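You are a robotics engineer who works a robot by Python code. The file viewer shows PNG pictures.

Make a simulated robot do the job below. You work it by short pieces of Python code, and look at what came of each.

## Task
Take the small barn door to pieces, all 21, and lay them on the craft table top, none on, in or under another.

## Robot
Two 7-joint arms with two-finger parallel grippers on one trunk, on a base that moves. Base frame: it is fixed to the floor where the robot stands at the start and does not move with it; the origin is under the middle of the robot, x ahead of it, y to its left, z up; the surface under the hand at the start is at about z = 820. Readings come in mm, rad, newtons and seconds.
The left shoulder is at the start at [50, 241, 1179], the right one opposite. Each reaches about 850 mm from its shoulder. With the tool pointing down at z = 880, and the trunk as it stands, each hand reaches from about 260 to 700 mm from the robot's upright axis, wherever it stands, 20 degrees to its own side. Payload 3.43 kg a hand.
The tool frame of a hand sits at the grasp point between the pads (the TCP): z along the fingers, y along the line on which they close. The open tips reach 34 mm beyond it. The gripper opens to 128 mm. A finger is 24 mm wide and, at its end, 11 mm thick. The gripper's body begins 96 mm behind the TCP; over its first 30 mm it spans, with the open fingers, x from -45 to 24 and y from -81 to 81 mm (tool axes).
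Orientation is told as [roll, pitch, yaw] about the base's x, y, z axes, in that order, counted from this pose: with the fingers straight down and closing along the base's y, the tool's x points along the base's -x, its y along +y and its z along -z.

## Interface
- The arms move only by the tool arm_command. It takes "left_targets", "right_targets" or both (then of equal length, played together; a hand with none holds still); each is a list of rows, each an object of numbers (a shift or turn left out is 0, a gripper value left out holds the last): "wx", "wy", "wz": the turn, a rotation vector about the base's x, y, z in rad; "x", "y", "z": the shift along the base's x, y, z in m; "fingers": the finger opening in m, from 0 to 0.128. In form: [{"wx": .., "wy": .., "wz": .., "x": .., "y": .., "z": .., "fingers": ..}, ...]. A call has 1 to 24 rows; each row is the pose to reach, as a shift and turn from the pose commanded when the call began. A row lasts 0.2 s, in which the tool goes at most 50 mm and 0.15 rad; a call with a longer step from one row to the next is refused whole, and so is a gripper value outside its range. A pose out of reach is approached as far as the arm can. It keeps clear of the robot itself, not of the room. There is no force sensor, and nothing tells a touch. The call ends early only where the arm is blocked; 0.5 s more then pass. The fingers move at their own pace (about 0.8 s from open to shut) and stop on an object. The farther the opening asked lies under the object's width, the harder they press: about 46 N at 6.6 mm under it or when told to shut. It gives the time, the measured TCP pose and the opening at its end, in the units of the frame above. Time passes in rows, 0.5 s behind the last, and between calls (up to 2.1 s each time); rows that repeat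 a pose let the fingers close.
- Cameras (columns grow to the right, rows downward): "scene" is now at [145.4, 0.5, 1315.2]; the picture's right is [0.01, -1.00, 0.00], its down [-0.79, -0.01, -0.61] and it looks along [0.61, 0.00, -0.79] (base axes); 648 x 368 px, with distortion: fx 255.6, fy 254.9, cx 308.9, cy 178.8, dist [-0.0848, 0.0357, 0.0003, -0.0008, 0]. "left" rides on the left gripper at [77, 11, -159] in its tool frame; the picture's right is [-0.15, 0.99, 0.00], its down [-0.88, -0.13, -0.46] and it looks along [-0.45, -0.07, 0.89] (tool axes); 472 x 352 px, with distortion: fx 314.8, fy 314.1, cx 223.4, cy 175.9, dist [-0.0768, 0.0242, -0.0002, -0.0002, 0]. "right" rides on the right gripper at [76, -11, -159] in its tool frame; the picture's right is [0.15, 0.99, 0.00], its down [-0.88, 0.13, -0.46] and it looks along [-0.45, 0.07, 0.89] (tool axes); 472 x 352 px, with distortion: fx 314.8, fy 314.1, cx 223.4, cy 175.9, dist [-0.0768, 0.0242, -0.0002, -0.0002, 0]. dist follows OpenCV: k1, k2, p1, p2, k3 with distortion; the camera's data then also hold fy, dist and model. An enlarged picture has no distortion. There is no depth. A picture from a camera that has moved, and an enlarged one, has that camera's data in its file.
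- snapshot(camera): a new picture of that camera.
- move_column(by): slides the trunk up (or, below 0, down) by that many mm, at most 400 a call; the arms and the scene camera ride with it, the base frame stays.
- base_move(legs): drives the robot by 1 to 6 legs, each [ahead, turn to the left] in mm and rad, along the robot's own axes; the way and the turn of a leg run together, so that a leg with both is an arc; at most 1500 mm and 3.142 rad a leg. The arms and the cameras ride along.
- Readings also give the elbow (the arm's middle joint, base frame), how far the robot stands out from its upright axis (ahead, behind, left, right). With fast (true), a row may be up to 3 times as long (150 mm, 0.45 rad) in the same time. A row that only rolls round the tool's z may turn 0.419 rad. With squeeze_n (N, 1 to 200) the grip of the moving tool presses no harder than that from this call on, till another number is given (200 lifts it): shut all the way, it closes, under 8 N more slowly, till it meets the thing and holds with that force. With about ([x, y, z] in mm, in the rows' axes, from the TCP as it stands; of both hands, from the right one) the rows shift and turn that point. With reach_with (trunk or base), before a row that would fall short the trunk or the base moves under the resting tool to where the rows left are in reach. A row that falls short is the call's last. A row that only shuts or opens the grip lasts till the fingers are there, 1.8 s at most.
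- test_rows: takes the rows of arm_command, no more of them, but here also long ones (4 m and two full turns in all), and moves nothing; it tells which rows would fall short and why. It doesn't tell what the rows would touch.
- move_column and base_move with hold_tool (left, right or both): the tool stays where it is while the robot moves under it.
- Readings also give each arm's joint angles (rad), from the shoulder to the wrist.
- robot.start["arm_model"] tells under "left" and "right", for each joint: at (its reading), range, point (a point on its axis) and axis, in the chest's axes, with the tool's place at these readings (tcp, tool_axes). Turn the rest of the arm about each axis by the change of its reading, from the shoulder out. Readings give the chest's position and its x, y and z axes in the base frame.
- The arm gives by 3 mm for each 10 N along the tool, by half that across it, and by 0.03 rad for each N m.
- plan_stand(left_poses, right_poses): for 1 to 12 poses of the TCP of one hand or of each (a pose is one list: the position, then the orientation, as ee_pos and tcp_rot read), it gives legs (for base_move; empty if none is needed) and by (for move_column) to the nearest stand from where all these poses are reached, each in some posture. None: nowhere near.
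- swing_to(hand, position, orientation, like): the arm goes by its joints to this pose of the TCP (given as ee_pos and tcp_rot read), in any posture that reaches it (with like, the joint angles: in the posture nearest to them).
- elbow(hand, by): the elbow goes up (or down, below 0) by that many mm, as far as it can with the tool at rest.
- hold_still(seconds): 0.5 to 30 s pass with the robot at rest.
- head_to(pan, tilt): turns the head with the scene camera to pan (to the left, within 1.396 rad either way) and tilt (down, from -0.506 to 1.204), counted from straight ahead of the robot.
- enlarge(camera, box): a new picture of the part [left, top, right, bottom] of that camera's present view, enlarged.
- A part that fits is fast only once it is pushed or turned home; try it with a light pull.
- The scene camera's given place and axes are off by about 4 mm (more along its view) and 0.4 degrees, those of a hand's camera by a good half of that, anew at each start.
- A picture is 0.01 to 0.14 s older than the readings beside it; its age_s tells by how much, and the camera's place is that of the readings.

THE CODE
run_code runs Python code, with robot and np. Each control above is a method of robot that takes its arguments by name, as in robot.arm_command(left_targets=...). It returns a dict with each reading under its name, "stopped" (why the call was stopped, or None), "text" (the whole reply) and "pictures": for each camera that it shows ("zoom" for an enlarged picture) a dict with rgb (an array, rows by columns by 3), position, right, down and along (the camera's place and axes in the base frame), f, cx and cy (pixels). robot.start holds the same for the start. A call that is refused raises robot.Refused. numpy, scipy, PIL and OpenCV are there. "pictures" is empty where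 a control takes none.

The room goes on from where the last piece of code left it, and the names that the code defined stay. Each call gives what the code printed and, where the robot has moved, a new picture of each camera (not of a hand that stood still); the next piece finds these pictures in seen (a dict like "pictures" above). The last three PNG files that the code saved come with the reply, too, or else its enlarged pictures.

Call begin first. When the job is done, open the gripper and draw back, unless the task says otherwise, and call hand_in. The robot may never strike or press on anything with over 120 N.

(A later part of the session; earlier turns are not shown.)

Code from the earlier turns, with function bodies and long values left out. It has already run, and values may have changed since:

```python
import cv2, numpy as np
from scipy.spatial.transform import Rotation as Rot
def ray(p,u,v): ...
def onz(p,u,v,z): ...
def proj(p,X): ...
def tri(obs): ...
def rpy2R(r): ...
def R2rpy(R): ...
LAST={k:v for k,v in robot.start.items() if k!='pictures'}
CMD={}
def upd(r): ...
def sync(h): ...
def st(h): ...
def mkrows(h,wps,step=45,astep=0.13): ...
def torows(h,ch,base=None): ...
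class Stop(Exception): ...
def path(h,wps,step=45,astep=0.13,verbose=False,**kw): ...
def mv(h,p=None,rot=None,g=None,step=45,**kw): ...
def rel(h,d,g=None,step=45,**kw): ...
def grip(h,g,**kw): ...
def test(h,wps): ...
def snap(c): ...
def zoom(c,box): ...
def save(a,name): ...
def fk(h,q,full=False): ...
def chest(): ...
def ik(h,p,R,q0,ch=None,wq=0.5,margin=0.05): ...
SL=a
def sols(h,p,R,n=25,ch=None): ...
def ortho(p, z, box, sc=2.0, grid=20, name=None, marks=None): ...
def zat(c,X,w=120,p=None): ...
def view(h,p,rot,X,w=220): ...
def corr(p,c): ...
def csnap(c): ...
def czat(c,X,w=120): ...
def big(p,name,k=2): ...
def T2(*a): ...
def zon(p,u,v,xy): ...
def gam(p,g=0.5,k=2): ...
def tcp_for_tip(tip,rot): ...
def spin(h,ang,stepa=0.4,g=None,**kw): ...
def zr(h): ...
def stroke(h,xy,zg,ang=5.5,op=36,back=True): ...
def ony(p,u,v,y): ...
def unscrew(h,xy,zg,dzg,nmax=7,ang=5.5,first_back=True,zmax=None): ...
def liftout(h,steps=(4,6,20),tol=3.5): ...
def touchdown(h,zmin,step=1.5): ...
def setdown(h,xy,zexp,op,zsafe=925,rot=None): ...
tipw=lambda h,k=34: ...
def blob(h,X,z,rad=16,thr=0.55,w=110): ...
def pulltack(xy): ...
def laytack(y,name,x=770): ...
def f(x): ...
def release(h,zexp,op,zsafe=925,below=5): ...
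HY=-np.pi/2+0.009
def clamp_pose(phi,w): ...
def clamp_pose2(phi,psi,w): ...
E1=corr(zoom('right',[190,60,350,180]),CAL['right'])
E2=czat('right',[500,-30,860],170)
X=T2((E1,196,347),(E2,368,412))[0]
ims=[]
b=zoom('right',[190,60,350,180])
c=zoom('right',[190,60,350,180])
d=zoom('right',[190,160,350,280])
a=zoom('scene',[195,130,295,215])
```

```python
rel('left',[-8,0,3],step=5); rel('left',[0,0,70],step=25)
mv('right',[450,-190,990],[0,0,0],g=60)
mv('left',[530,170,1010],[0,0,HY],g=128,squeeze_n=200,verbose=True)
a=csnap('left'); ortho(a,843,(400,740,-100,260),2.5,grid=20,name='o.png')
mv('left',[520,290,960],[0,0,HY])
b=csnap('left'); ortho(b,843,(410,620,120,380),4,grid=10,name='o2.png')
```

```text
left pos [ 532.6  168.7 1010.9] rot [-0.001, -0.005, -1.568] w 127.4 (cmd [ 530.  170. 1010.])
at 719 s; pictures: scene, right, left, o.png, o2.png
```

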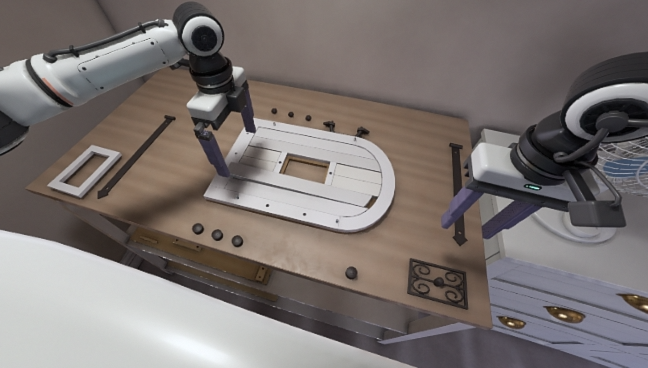

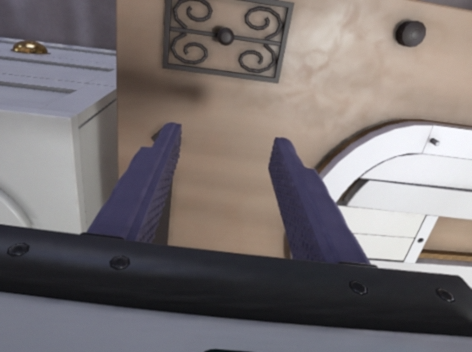

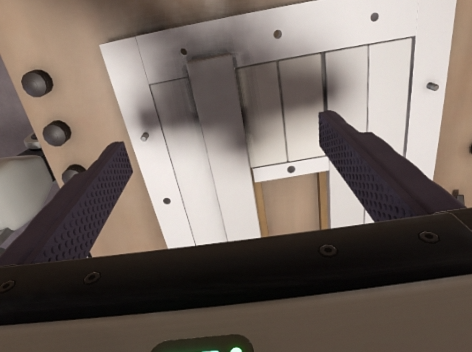

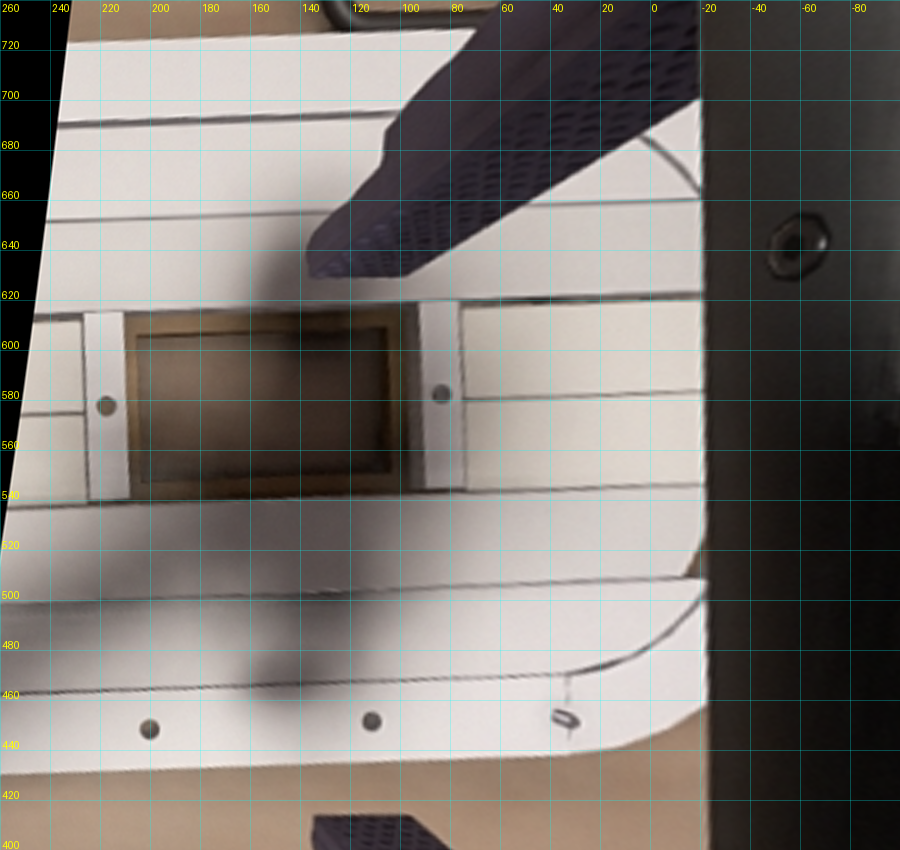

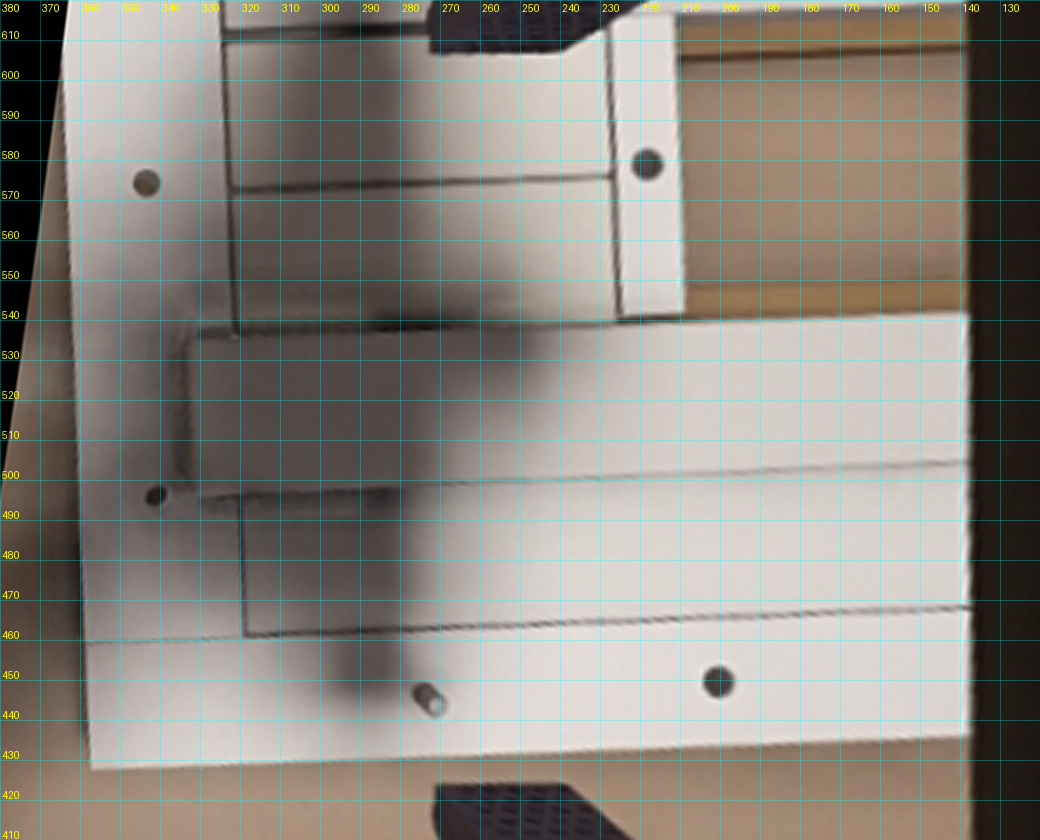

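```python
YD=0.035; HY=-np.pi/2+YD
mv('left',[522,165,920],[0,0,HY],g=50); mv('left',[522,165,890],step=15); mv('left',[522,165,878.5],step=4,verbose=True)
grip('left',0); path('left',[(None,None,0)]); print(st('left'))
liftout('left',(2,2,3,4,6,35),tol=5); print(LAST['left_gripper_width'])
z=zoom('scene',[190,110,410,245])
```

```text
left pos [523.4 164.7 879.2] rot [-0.001, -0.002, -1.539] w 49.6 (cmd [522.  165.  878.5])
left pos [523.1 164.8 879.1] rot [-0.003, -0.002, -1.532] w 36.7 (cmd [522.  165.  878.5])
lifted left pos [521.8 164.  930.6] rot [-0.003, -0.001, -1.533] w 36.7 (cmd [522.  165.  930.5])
36.7
at 728 s; pictures: scene, left, 1018_zoom.png
```

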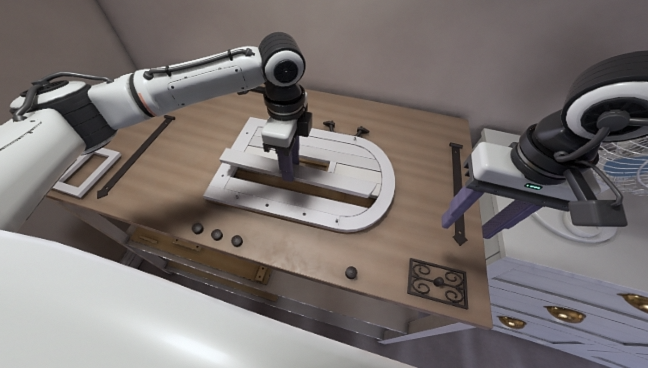

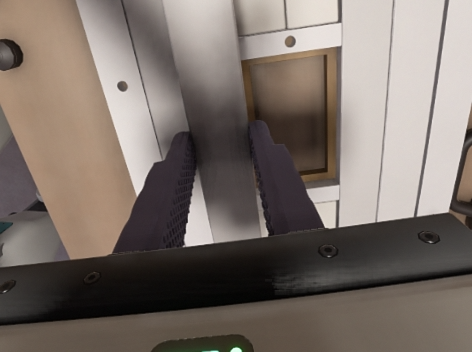

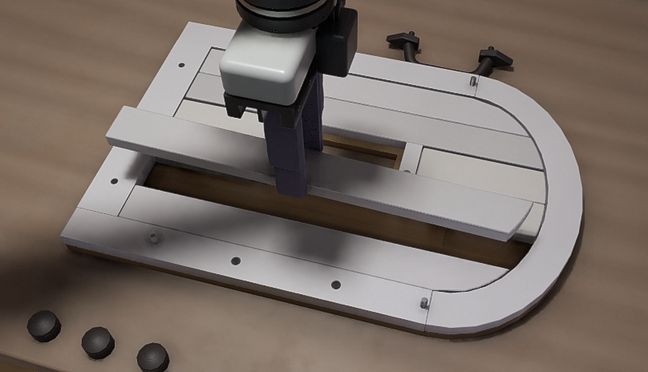

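```python
def Rz(a): return Rot.from_rotvec([0,0,a]).as_matrix()
Rl=Rot.from_rotvec([-0.035,0,0]).as_matrix()@CMD['left'][1]
Rf=Rz(np.pi/2-YD)@Rl
print(test('left',[([530,380,935],Rz(0.8)@Rl),([540,578,930],Rf),([540,578,856],None)]))
path('left',[([530,380,935],Rz(0.8)@Rl),([540,578,930],Rf)],step=30,astep=0.1,verbose=True)
mv('left',[540,578,875],step=18)
release('left',861,50,below=6)
```

```text
every row is in reach
left pos [540.1 578.2 928.5] rot [0.007, -0.042, -0.003] w 36.7 (cmd [540. 578. 930.])
touch [(865.0, 862.9), (863.5, 861.8), (862.0, 860.3), (860.5, 859.1), (859.0, 859.1), (857.5, 859.0)]
at 740 s; pictures: scene, left
```

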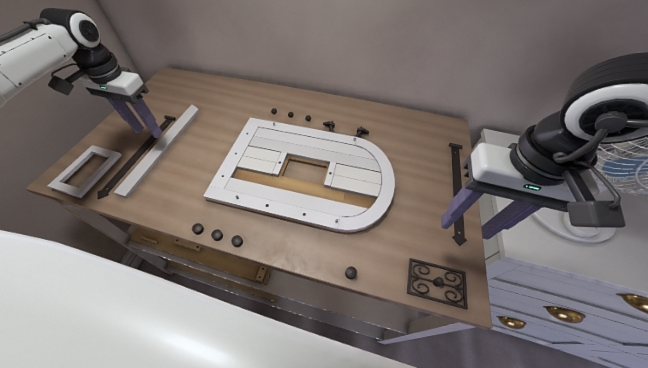

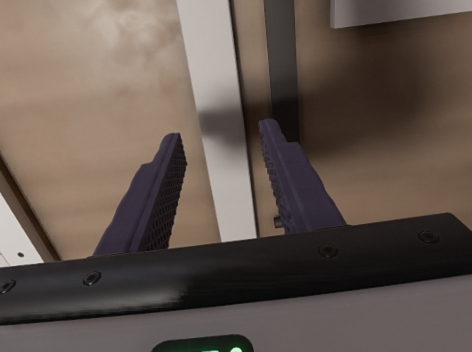

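```python
path('left',[([520,400,950],[0,0,-0.7],0),([484,160,920],[0,0,HY])])
mv('left',[484,160,890],step=15); mv('left',[484,160,881],step=5)
zt=touchdown('left',872,step=1.3)
mv('left',[484,160,zt-2.2],step=3,verbose=True)
a=czat('left',[490,160,843],260)
rel('left',[12,0,0],step=3); print(st('left'))
b=czat('left',[490,160,843],260); save(np.hstack([a['rgb'],b['rgb']]),'a1.png')
```

```text
touch [(881.0, 880.8), (879.7, 880.0), (878.4, 878.3), (877.1, 878.3), (875.8, 878.2)]
left pos [485.4 158.7 878.2] rot [0.002, -0.001, -1.534] w 0.2 (cmd [484. 160. 876.])
left pos [496.1 159.7 877.1] rot [-0.001, -0.003, -1.537] w 0.2 (cmd [496. 160. 876.])
at 748 s; pictures: scene, left, a1.png
```

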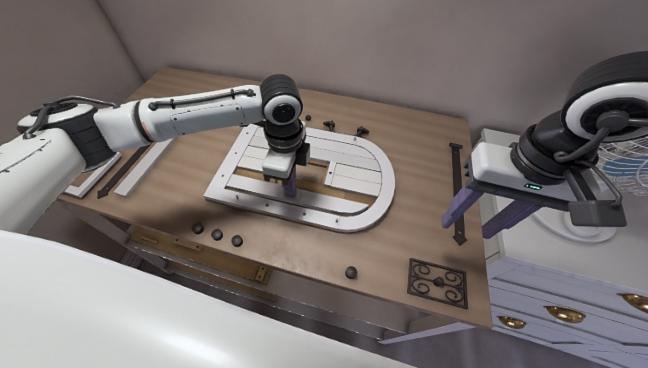

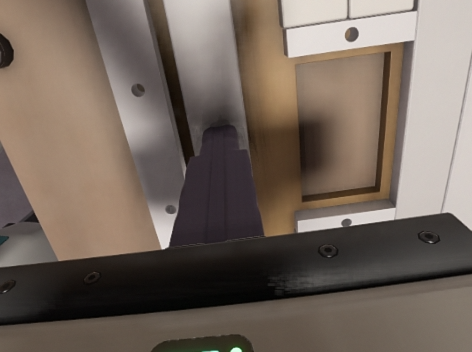

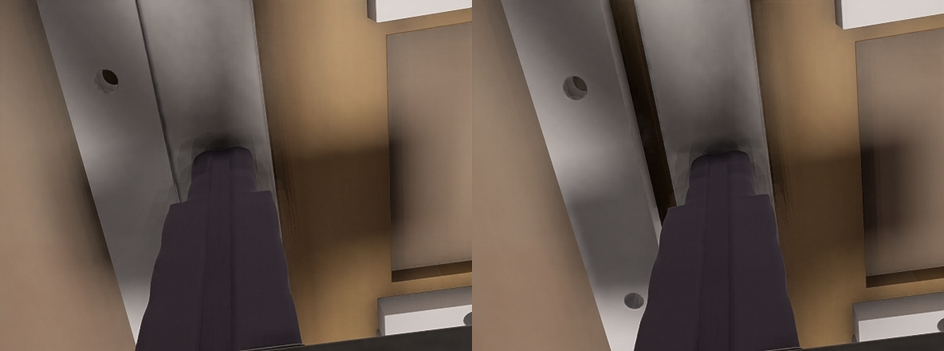

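```python
rel('left',[17,0,0],step=4); rel('left',[0,0,6],step=4); mv('left',[513,160,930],g=54,verbose=True); path('left',[(None,None,54)]*2)
mv('left',[513,160,960],g=100)
a=csnap('left'); ortho(a,843,(430,600,60,260),4,grid=10,name='o.png')
```

```text
left pos [513.6 160.1 929.4] rot [0.006, -0.004, -1.533] w 54.1 (cmd [513. 160. 930.])
at 752 s; pictures: scene, left, o.png
```

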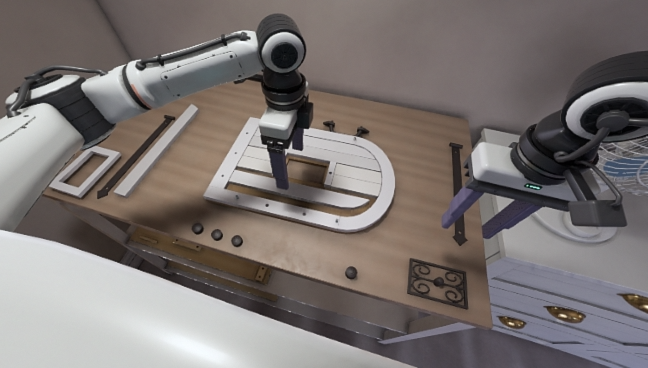

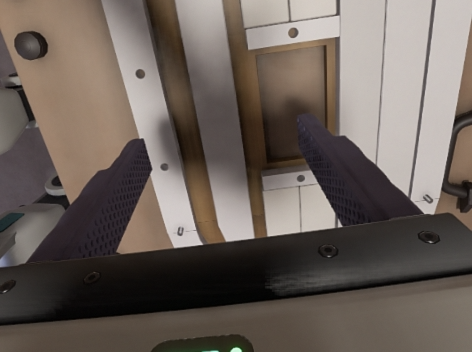

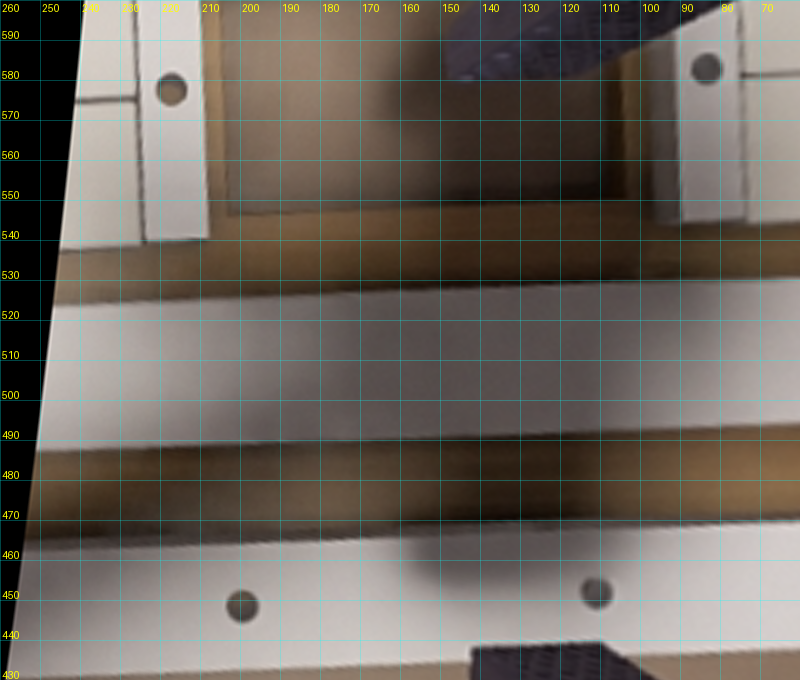

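```python
def pick(h,xy,yaw,op,z=867.5,wexp=36.7,pitch=0,zup=925):
    rot=[0,pitch,yaw]; tip=np.array([xy[0],xy[1],z-34]); p=tcp_for_tip(tip,rot)
    mv(h,p+[0,0,45],rot,g=op); mv(h,p+[0,0,18],step=15); mv(h,p,step=5,verbose=True)
    if zr(h)-p[2]>4: raise Stop('blocked on the way down')
    grip(h,0); path(h,[(None,None,0)]); print(st(h))
    if abs(LAST[h+'_gripper_width']-wexp)>3: raise Stop('width')
    liftout(h,(2,3,4,6,zup-z-15),tol=5); print(LAST[h+'_gripper_width'])
pick('left',(509.3,158),HY,48,zup=932)
path('left',[([530,380,935],[0,0,-0.75]),([540,522,930],[0,0,0])],step=30,astep=0.1,verbose=True)
mv('left',[540,522,872],step=18)
release('left',856.5,46,below=6)
```

```text
left pos [511.1 157.9 866. ] rot [-0.002, -0.004, -1.535] w 48.3 (cmd [509.3 158.  867.5])
left pos [511.1 157.7 866.1] rot [-0.002, -0.004, -1.536] w 36.5 (cmd [509.3 158.  867.5])
lifted left pos [509.4 157.5 932.2] rot [-0.002, -0.004, -1.536] w 36.5 (cmd [509.3 158.  932. ])
36.5
left pos [539.4 521.  929. ] rot [0.005, 0.001, 0.005] w 36.5 (cmd [540. 522. 930.])
touch [(860.5, 858.8), (859.0, 857.3), (857.5, 857.0), (856.0, 856.9)]
at 772 s; pictures: scene, left
```

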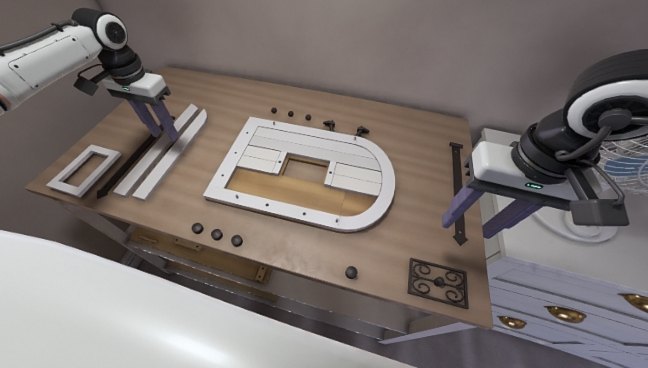

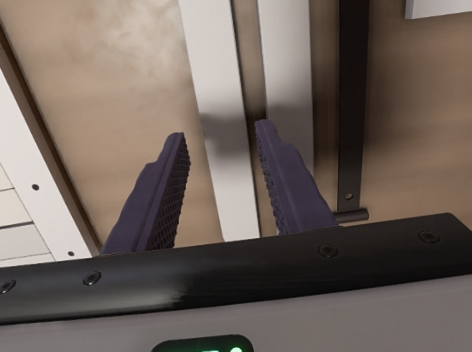

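```python
def drag(h,xy,yaw,d,press=2.2,zexp=877.5):
    mv(h,[xy[0],xy[1],zexp+42],[0,0,yaw],g=0); mv(h,[xy[0],xy[1],zexp+12],step=15); mv(h,[xy[0],xy[1],zexp+3.5],step=5)
    zt=touchdown(h,zexp-5.5,step=1.3)
    mv(h,[xy[0],xy[1],min(zt,zexp+0.8)-press],step=3)
    rel(h,[d[0],d[1],0],step=4); print(st(h)); rel(h,[0,0,7],step=4); rel(h,[0,0,45])
def look(h,xy,yaw,box,z=843,zc=960,sc=4,name='o.png'):
    mv(h,[xy[0],xy[1],zc],[0,0,yaw],g=110); path(h,[(None,None,110)]*2)
    a=csnap(h); ortho(a,z,box,sc,grid=10,name=name); return a
mv('left',[540,380,950],[0,0,-0.8])
drag('left',(556,275.5),HY,(-42,-1.4))
a=look('left',(530,265),HY,(430,630,190,350))
```

```text
touch [(881.0, 879.4), (879.7, 878.4), (878.4, 876.7), (877.1, 876.7), (875.8, 876.7)]
left pos [517.7 274.8 878.2] rot [0.009, -0.001, -1.536] w 0.1 (cmd [514.  274.1 874.5])
at 785 s; pictures: scene, left, o.png
```

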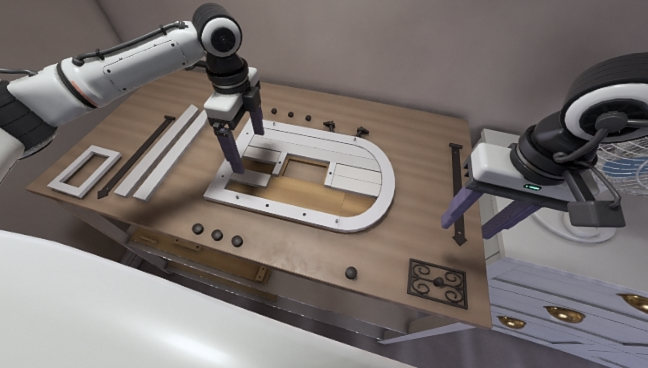

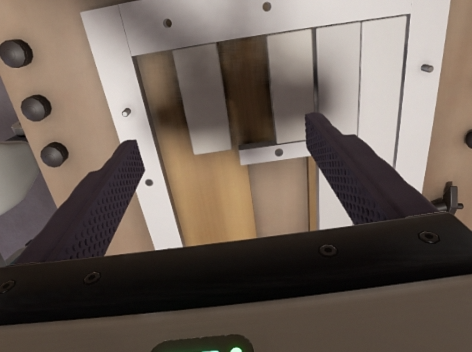

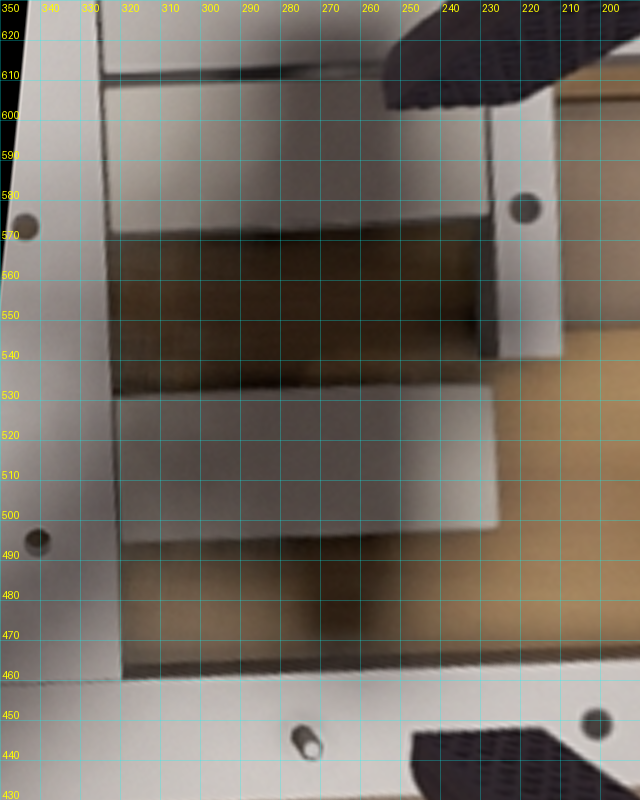

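```python
print(ony(SL,118,190,630),ony(SL,82,195,630))
pick('left',(514.5,273),HY,50)
mv('left',[450,430,925],[0,0,-np.pi/2],verbose=True); print(LAST['left_elbow'],LAST['stands out'])
mv('left',[410,435,925],verbose=True); print(LAST['left_elbow'],LAST['stands out'])
```

```text
[-241.1  630.   996.7] [-318.7  630.   995. ]
left pos [513.6 273.4 866. ] rot [-0.001, -0.001, -1.534] w 49.9 (cmd [514.5 273.  867.5])
left pos [513.6 273.3 866. ] rot [0.001, -0.003, -1.534] w 36.5 (cmd [514.5 273.  867.5])
lifted left pos [516.2 273.6 924.3] rot [0.001, -0.001, -1.534] w 36.5 (cmd [514.5 273.  925. ])
36.5
left pos [449.8 429.9 923.3] rot [0.003, 0.0, -1.569] w 36.5 (cmd [450. 430. 925.])
[168.9, 538.6, 1193.5] [465.0, 280.0, 603.0, 520.0]
left pos [408.6 433.9 923.9] rot [0.003, 0.002, -1.569] w 36.5 (cmd [410. 435. 925.])
[137.8, 551.1, 1208.7] [448.0, 280.0, 610.0, 520.0]
at 797 s; pictures: scene, left
```

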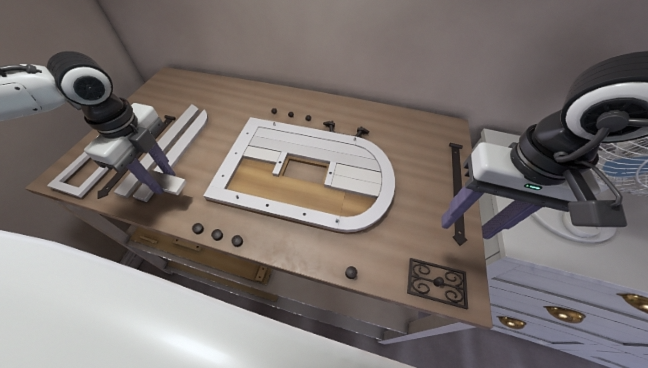

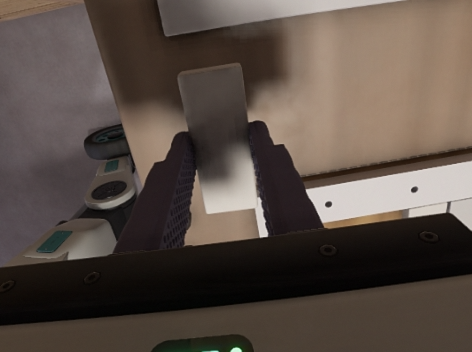

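```python
mv('left',[362,432,925],step=25); print(LAST['left_elbow'],LAST['stands out']); mv('left',[362,432,872],step=18)
release('left',856,50,below=6)
mv('left',[500,330,930],[0,0,HY])
drag('left',(592.5,277),HY,(-48,-1.6))
a=look('left',(550,265),HY,(450,650,190,350))
```

```text
[95.5, 549.1, 1237.0] [448.0, 280.0, 613.0, 520.0]
touch [(860.0, 857.9), (858.5, 856.7), (857.0, 855.4), (855.5, 855.3), (854.0, 855.2)]
touch [(881.0, 879.4), (879.7, 877.0), (878.4, 877.9), (877.1, 877.9)]
left pos [547.1 275.3 877.7] rot [0.008, -0.003, -1.534] w 0.1 (cmd [544.5 275.4 875.7])
at 817 s; pictures: scene, left, o.png
```

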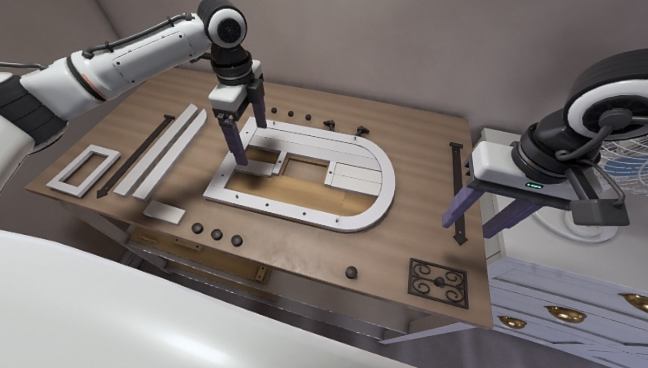

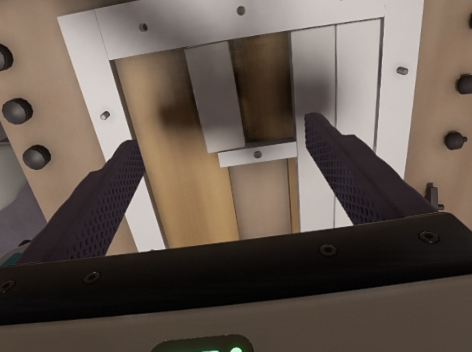

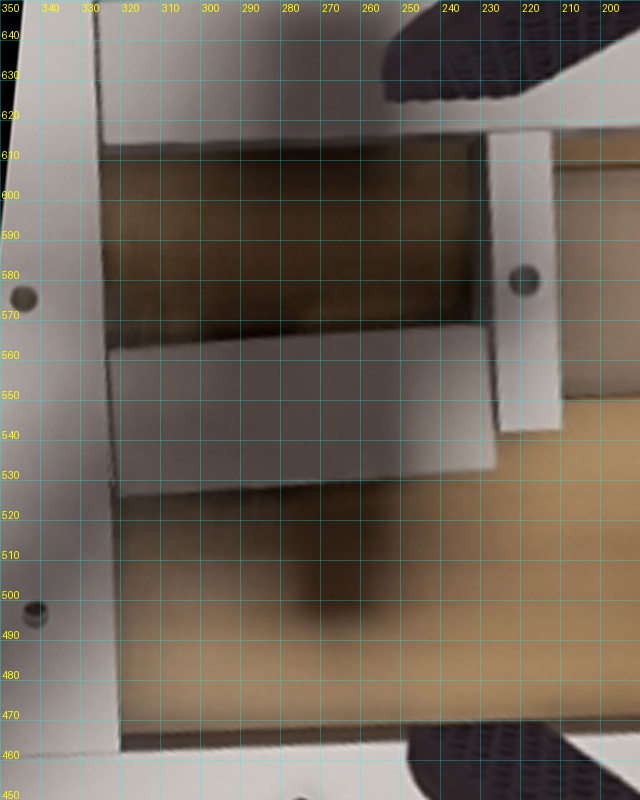

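```python
pick('left',(547.3,274.5),-np.pi/2+0.065,50)
print(test('left',[([357,120,925],[0,0,-np.pi/2]),([357,120,852],None)]))
mv('left',[357,120,925],[0,0,-np.pi/2],step=35); mv('left',[357,120,872],step=18)
release('left',856,48,below=6)
mv('left',[520,150,950],[0,0,-0.5],g=110)
mv('left',[690,140,950],[0,-0.2,0],verbose=True)
a=csnap('left'); ortho(a,843,(590,830,-20,260),3.5,grid=10,name='o.png'); ortho(a,826,(690,830,-20,260),3.5,grid=10,name='o2.png')
```

```text
left pos [546.8 275.2 866.8] rot [0.002, -0.003, -1.503] w 49.9 (cmd [547.3 274.5 867.5])
left pos [547.2 275.  867. ] rot [0.002, -0.003, -1.503] w 36.2 (cmd [547.3 274.5 867.5])
lifted left pos [547.5 275.2 925.3] rot [0.002, -0.003, -1.503] w 36.2 (cmd [547.3 274.5 925. ])
36.2
every row is in reach
touch [(860.0, 859.4), (858.5, 857.5), (857.0, 857.1), (855.5, 857.0)]
left pos [690.6 140.2 948.3] rot [0.005, -0.198, -0.004] w 109.7 (cmd [690. 140. 950.])
at 839 s; pictures: scene, left, o.png, o2.png
```

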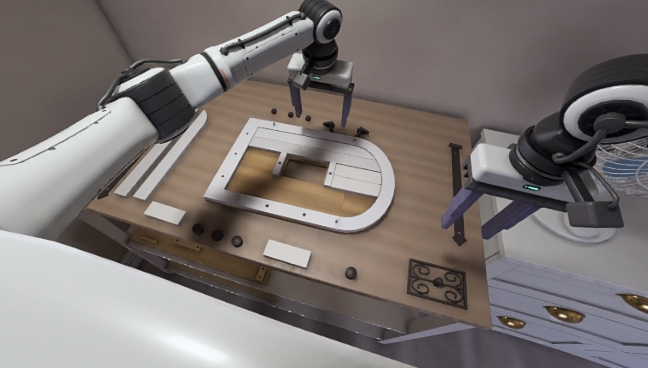

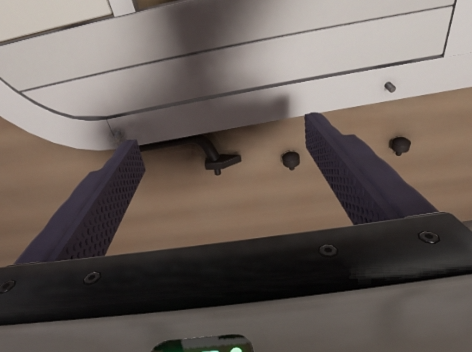

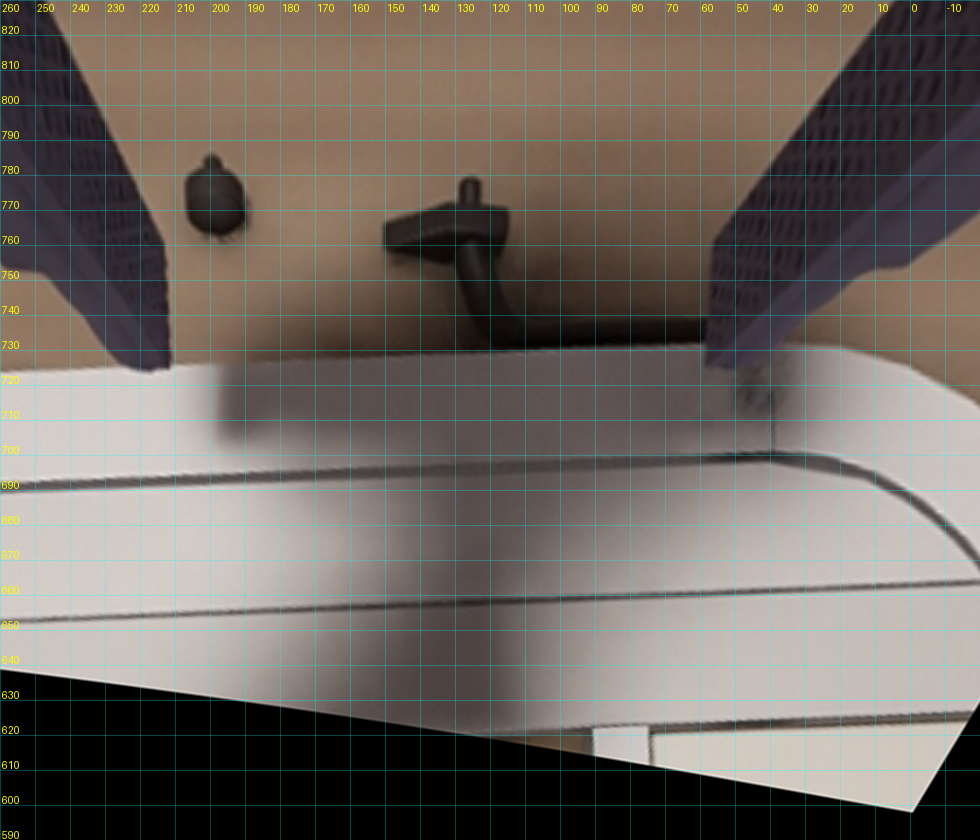

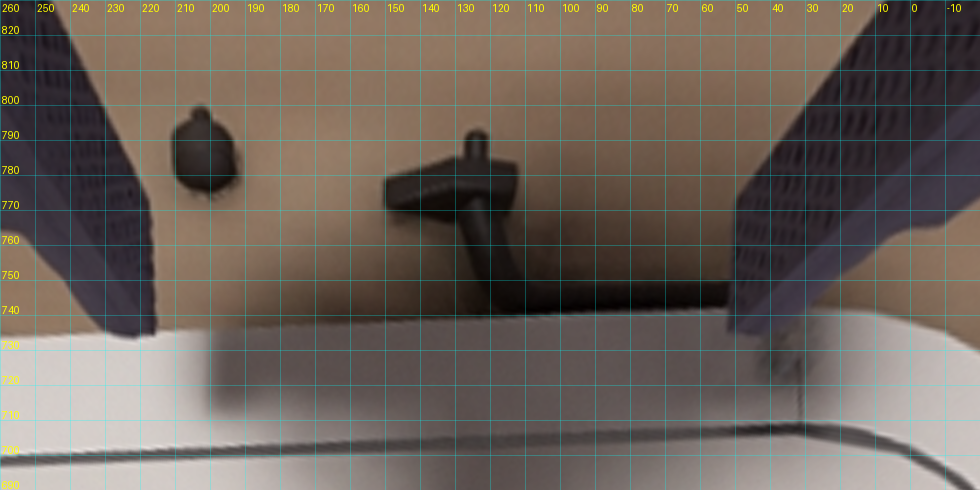

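```python
mv('left',[520,150,950],[0,0,-0.7]); mv('left',[451.5,148,915],[0,0,HY],g=46); mv('left',[451.5,148,885],step=15); mv('left',[451.5,148,867.5],step=5,verbose=True)
grip('left',0); path('left',[(None,None,0)]); print(st('left'))
assert abs(LAST['left_gripper_width']-32)<3
mv('left',[415,148,868],[0,0,-np.pi/2],step=3,verbose=True)
pe=np.array(LAST['left_ee_pos']); mv('left',[pe[0],pe[1],867.5],step=2)
grip('left',42); path('left',[(None,None,42)]); rel('left',[0,0,20],step=8); rel('left',[0,0,40])
a=look('left',(620,160),-np.pi/2,(530,740,40,260),zc=960)
```

```text
left pos [453.3 149.1 866.6] rot [0.001, -0.001, -1.533] w 46.4 (cmd [451.5 148.  867.5])
left pos [450.2 147.4 867.5] rot [-0.005, -0.001, -1.536] w 31.8 (cmd [451.5 148.  867.5])
left pos [418.1 148.7 865.6] rot [0.006, 0.0, -1.556] w 31.7 (cmd [415. 148. 868.])
at 854 s; pictures: scene, left, o.png
```

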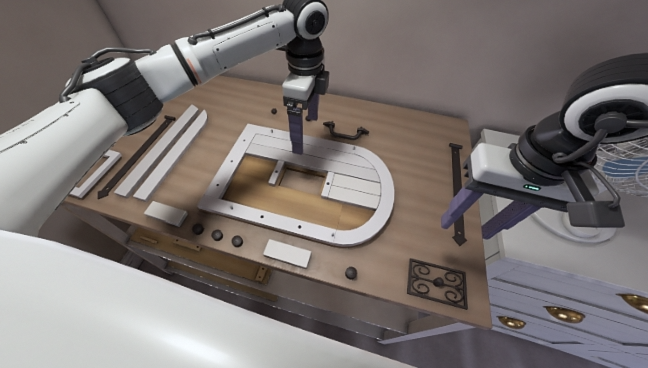

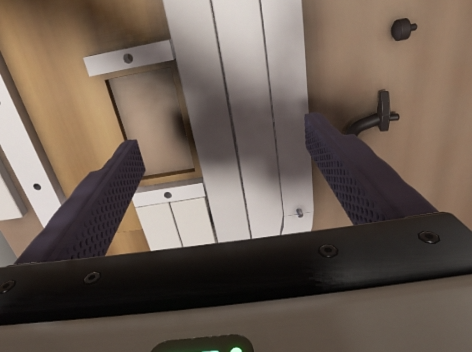

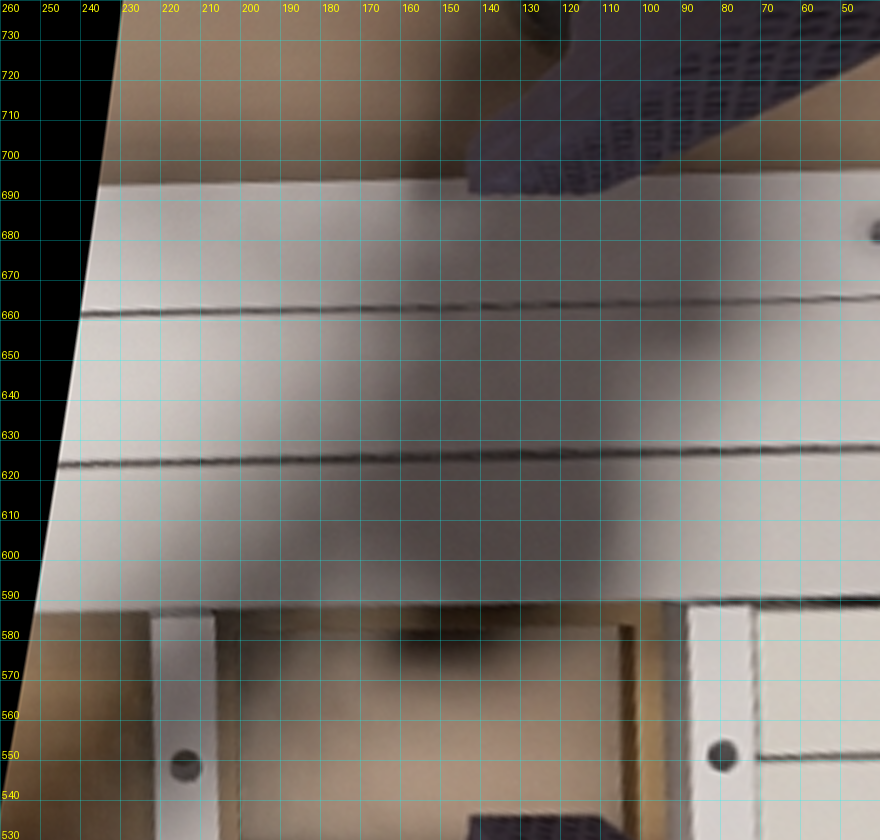

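```python
mv('left',[520,330,970],[0,0,-1.2]); mv('right',[390,-140,1000],[0,0,0])
r=upd(robot.base_move(legs=[[0,-0.34]])); print(r['stopped'],r['robot x, y, heading'],r['stands out']); sync('left'); sync('right')
upd(robot.head_to(pan=0.55,tilt=0.92))
HY=-np.pi/2+0.019; Rg=rpy2R([0,0,HY]); PIV=np.array([695.6,143,836.])
def cpose(phi,psi,w):
    Rr=Rot.from_rotvec([0,phi,0]).as_matrix()@Rot.from_rotvec([0,0,-psi]).as_matrix()
    return PIV+Rr@np.array([-w/2,0,31.0]),Rr@Rg
print(test('left',[([642,143,930],Rg),cpose(0,0,107),cpose(0.2,0,108),cpose(0.4,0,109),cpose(0.4,0.12,110)]))
a=look('left',(630,160),HY,(530,740,40,260),zc=950)
```

```text
None [48.3, 3.7, -0.351] [543.0, 280.0, 563.0, 495.0]
every row is in reach
at 861 s; pictures: scene, right, left, o.png
```

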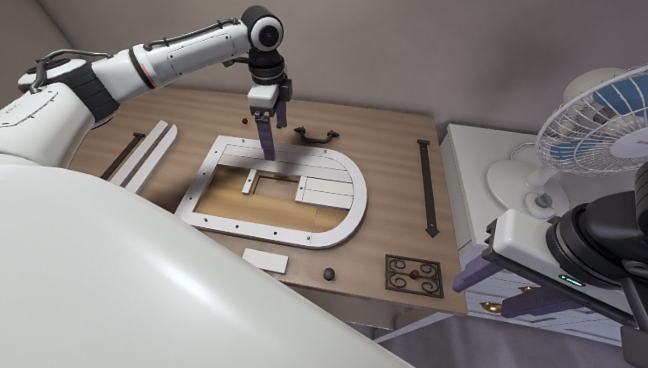

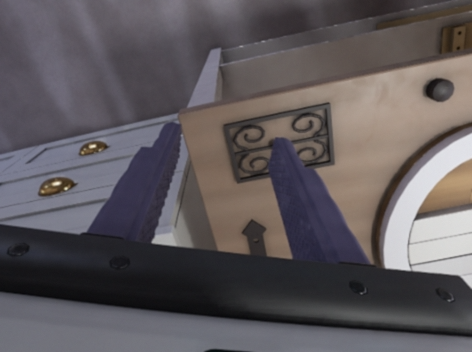

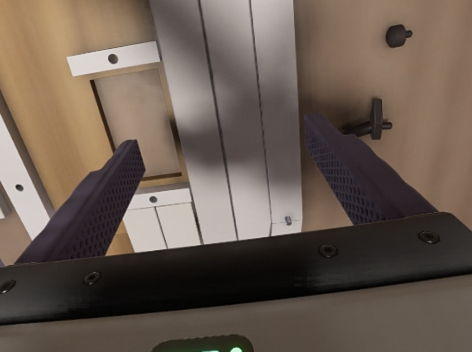

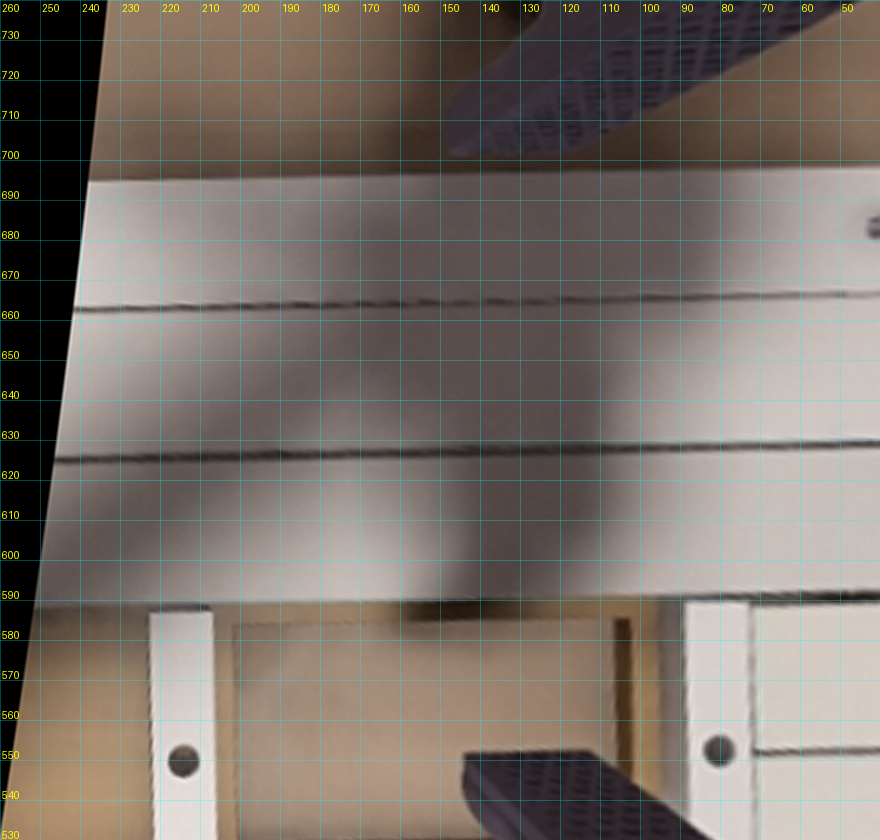

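```python
PIV=np.array([696.4,145,836.])
mv('left',[643,145,900],Rg,g=118); mv('left',[643,145,880],step=12); mv('left',[643,145,867],step=4,verbose=True)
grip('left',99,squeeze_n=10); path('left',[(None,None,99)]*3); print(st('left'))
for phi in (0.04,0.08,0.12,0.16,0.2):
    p,Rq=cpose(phi,0,LAST['left_gripper_width']); path('left',[(p,Rq,99)],astep=0.015); print(phi,st('left'))
    if LAST['left_gripper_width']<103: break
a=zat('scene',[620,140,845],200); save(gam(a,1,1.5),'a1.png')
```

```text
left pos [643.  144.4 866.6] rot [-0.002, -0.004, -1.548] w 118.5 (cmd [643. 145. 867.])
left pos [643.1 144.5 866.5] rot [-0.001, -0.002, -1.554] w 107.2 (cmd [643. 145. 867.])
0.04 left pos [643.6 144.3 867.3] rot [-0.032, -0.001, -1.552] w 107.7 (cmd [644.1 145.  869.1])
0.08 left pos [645.2 143.8 869.2] rot [-0.071, -0.001, -1.554] w 107.7 (cmd [645.2 145.  871.2])
0.12 left pos [647.1 144.5 872.3] rot [-0.12, -0.001, -1.553] w 108.5 (cmd [646.6 145.  873.2])
0.16 left pos [648.1 143.6 873.7] rot [-0.152, 0.004, -1.556] w 108.6 (cmd [647.8 145.  875.2])
0.2 left pos [650.5 144.1 875.5] rot [-0.186, -0.001, -1.553] w 108.7 (cmd [649.3 145.  877.2])
at 875 s; pictures: scene, left, a1.png
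```

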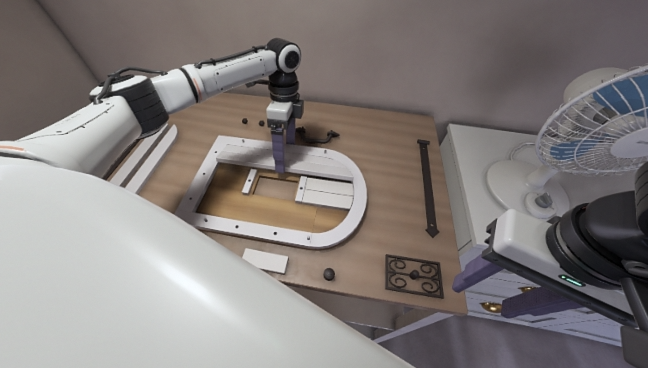

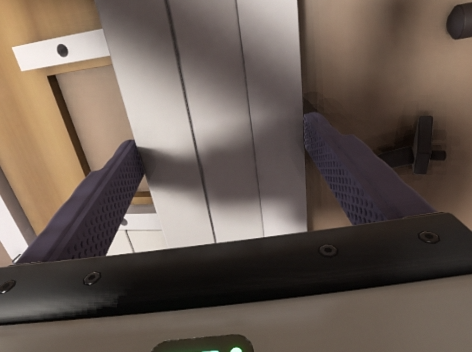

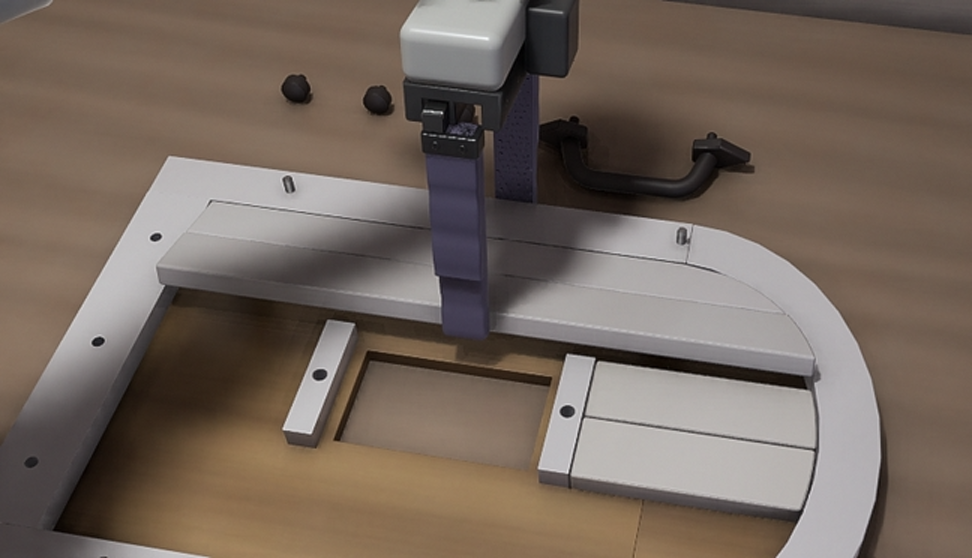

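```python
for phi in (0.24,0.28,0.32,0.36,0.39):
    p,Rq=cpose(phi,0,LAST['left_gripper_width']); path('left',[(p,Rq,99)],astep=0.015); print(phi,st('left'))
    if LAST['left_gripper_width']<103: raise Stop('lost')
ims=[zat('scene',[630,310,855],60)['rgb']]
for psi in (0.04,0.08,0.11):
    p,Rq=cpose(0.39,psi,LAST['left_gripper_width']); path('left',[(p,Rq,99)],astep=0.015); print(psi,st('left'))
    ims.append(zat('scene',[630,310,855],60)['rgb'])
    if LAST['left_gripper_width']<103: break
while len(ims)<4: ims.append(ims[-1])
save(np.vstack([np.hstack(ims[:2]),np.hstack(ims[2:])]),'a1.png')
a=zat('scene',[620,140,845],200); save(gam(a,1,1.5),'a2.png')
```

```text
0.24 left pos [651.9 143.7 877.8] rot [-0.235, 0.002, -1.553] w 109.0 (cmd [651. 145. 879.])
0.28 left pos [653.8 143.4 880.5] rot [-0.278, 0.004, -1.555] w 108.5 (cmd [652.6 145.  880.9])
0.32 left pos [656.  144.  881.4] rot [-0.315, 0.006, -1.554] w 108.3 (cmd [654.7 145.  882.5])
0.36 left pos [658.8 143.9 883.5] rot [-0.354, 0.007, -1.555] w 108.0 (cmd [656.6 145.  884.1])
0.39 left pos [659.  143.8 884.9] rot [-0.386, 0.01, -1.555] w 107.7 (cmd [658.2 145.  885.2])
0.04 left pos [659.2 144.2 885.2] rot [-0.383, -0.008, -1.574] w 107.8 (cmd [658.4 147.2 885.1])
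0.08 left pos [661.  147.  886.3] rot [-0.386, -0.023, -1.605] w 108.0 (cmd [658.5 149.3 885.1])
0.11 left pos [659.8 148.3 886. ] rot [-0.382, -0.031, -1.63] w 108.4 (cmd [658.5 150.9 885.1])
at 887 s; pictures: scene, left, a1.png, a2.png
```

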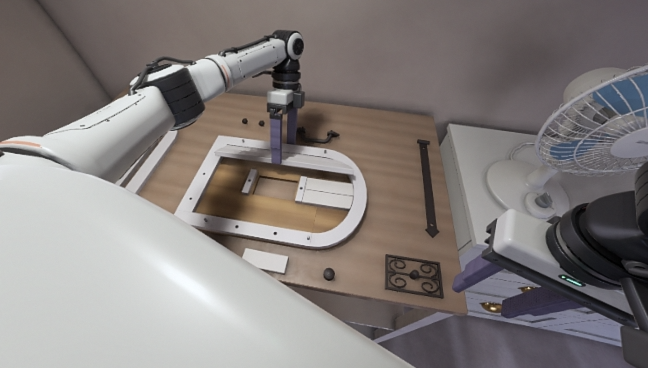

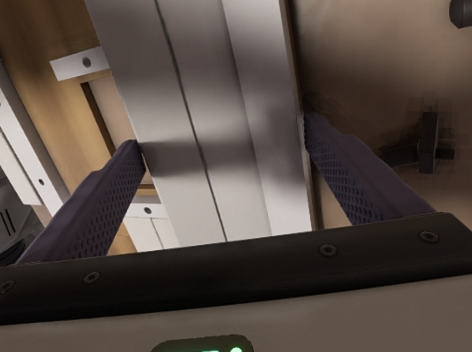

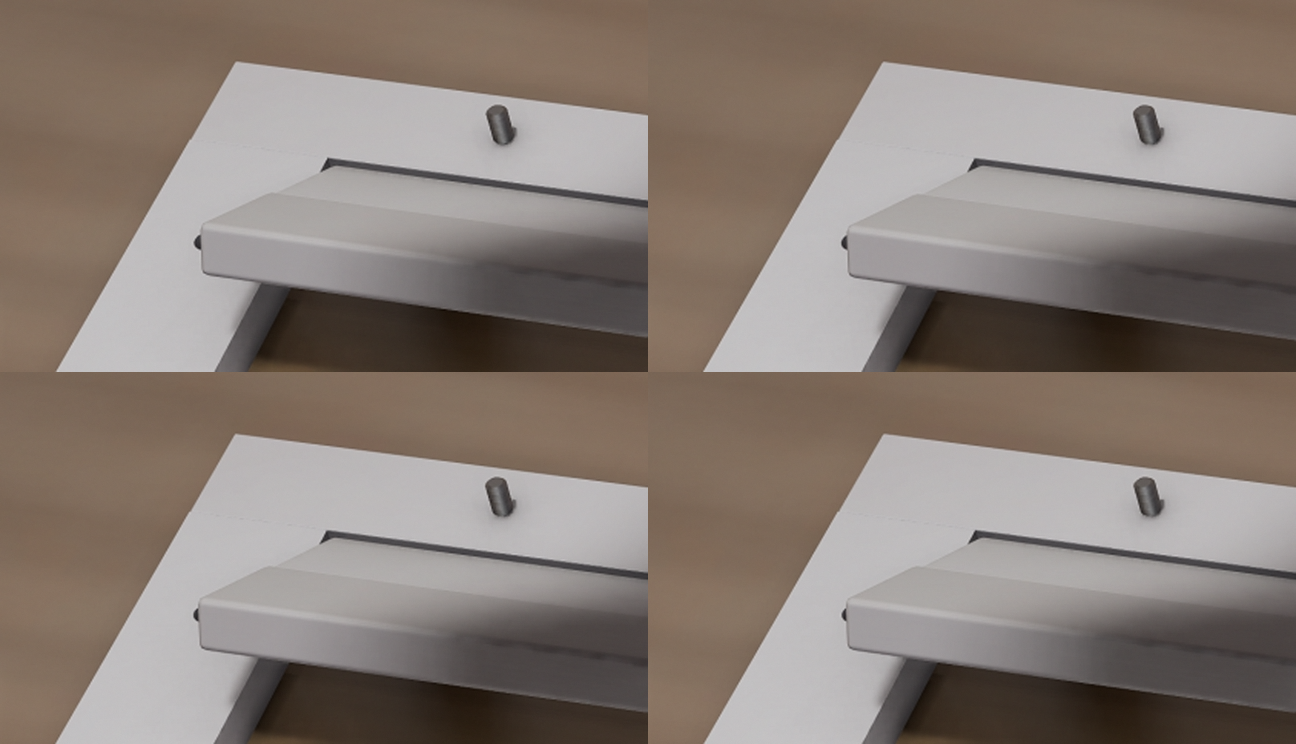

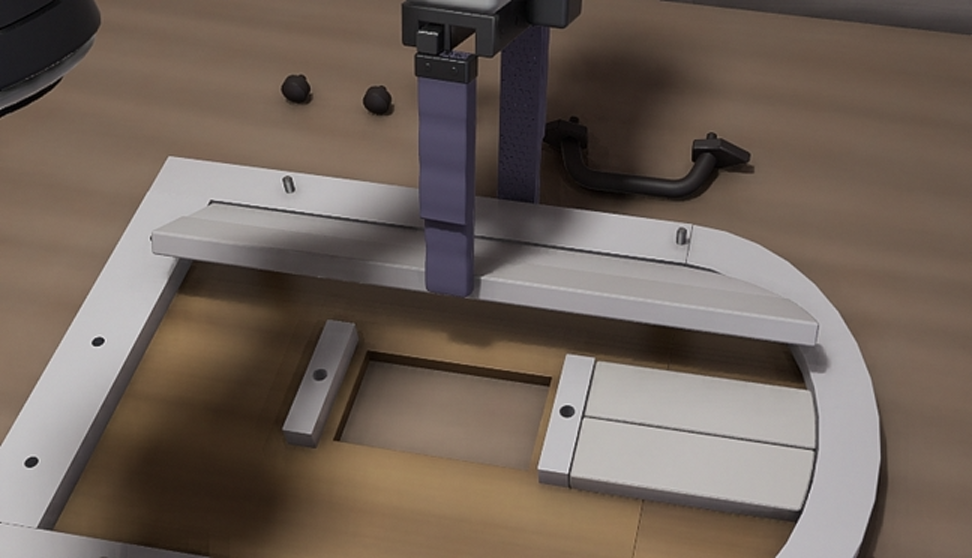

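```python
for rot in ([0,-0.3,0],[0.1,-0.4,0],[0.15,-0.5,0]):
    p=tcp_for_tip([600,-66,856],rot)
    print(rot,p,test('right',[([450,-150,980],[0,-0.1,0]),(p+[0,-10,60],rot),(p,rot),(p+[0,28,0],rot)]))
```

```text
[0, -0.3, 0] [590.  -66.  888.5] every row is in reach
[0.1, -0.4, 0] [586.8 -69.4 887.2] every row is in reach
[0.15, -0.5, 0] [583.9 -71.1 885.5] every row is in reach
at 889 s; pictures: scene
```

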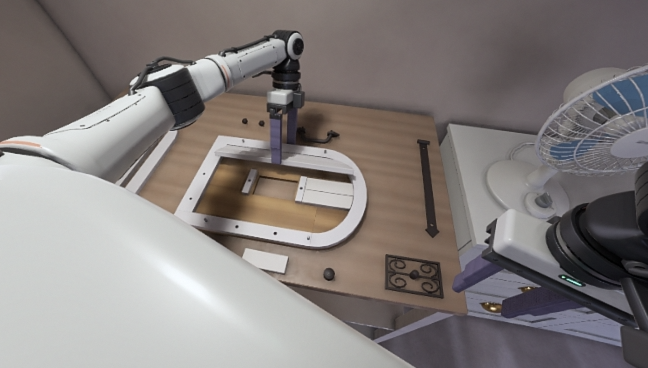

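```python
rot=[0,-0.3,0]; pP=tcp_for_tip([604,-68,858],rot)
path('right',[([450,-150,980],[0,-0.1,0],100),(pP+[-10,20,55],rot)],verbose=True)
E2=czat('right',[602,-40,875],130); big(E2,'a1.png')
E3=zat('scene',[602,-40,875],60); big(E3,'a2.png',1.5)
print(proj(E2,[[603.4,-43,879.2],[596.9,-43,868.5]])*2, proj(E3,[[603.4,-43,879.2],[596.9,-43,868.5]])*1.5, st('left'))
```

```text
right pos [579.6 -46.9 945.2] rot [0.0, -0.295, 0.0] w 99.9 (cmd [584.  -48.  945.5])
[[444.3 383.9]
 [456.1 276.6]] [[516.5 261.2]
 [502.9 337. ]] left pos [659.8 148.8 886.4] rot [-0.379, -0.034, -1.638] w 108.2 (cmd [658.5 150.9 885.1])
at 894 s; pictures: scene, right, a1.png, a2.png
```

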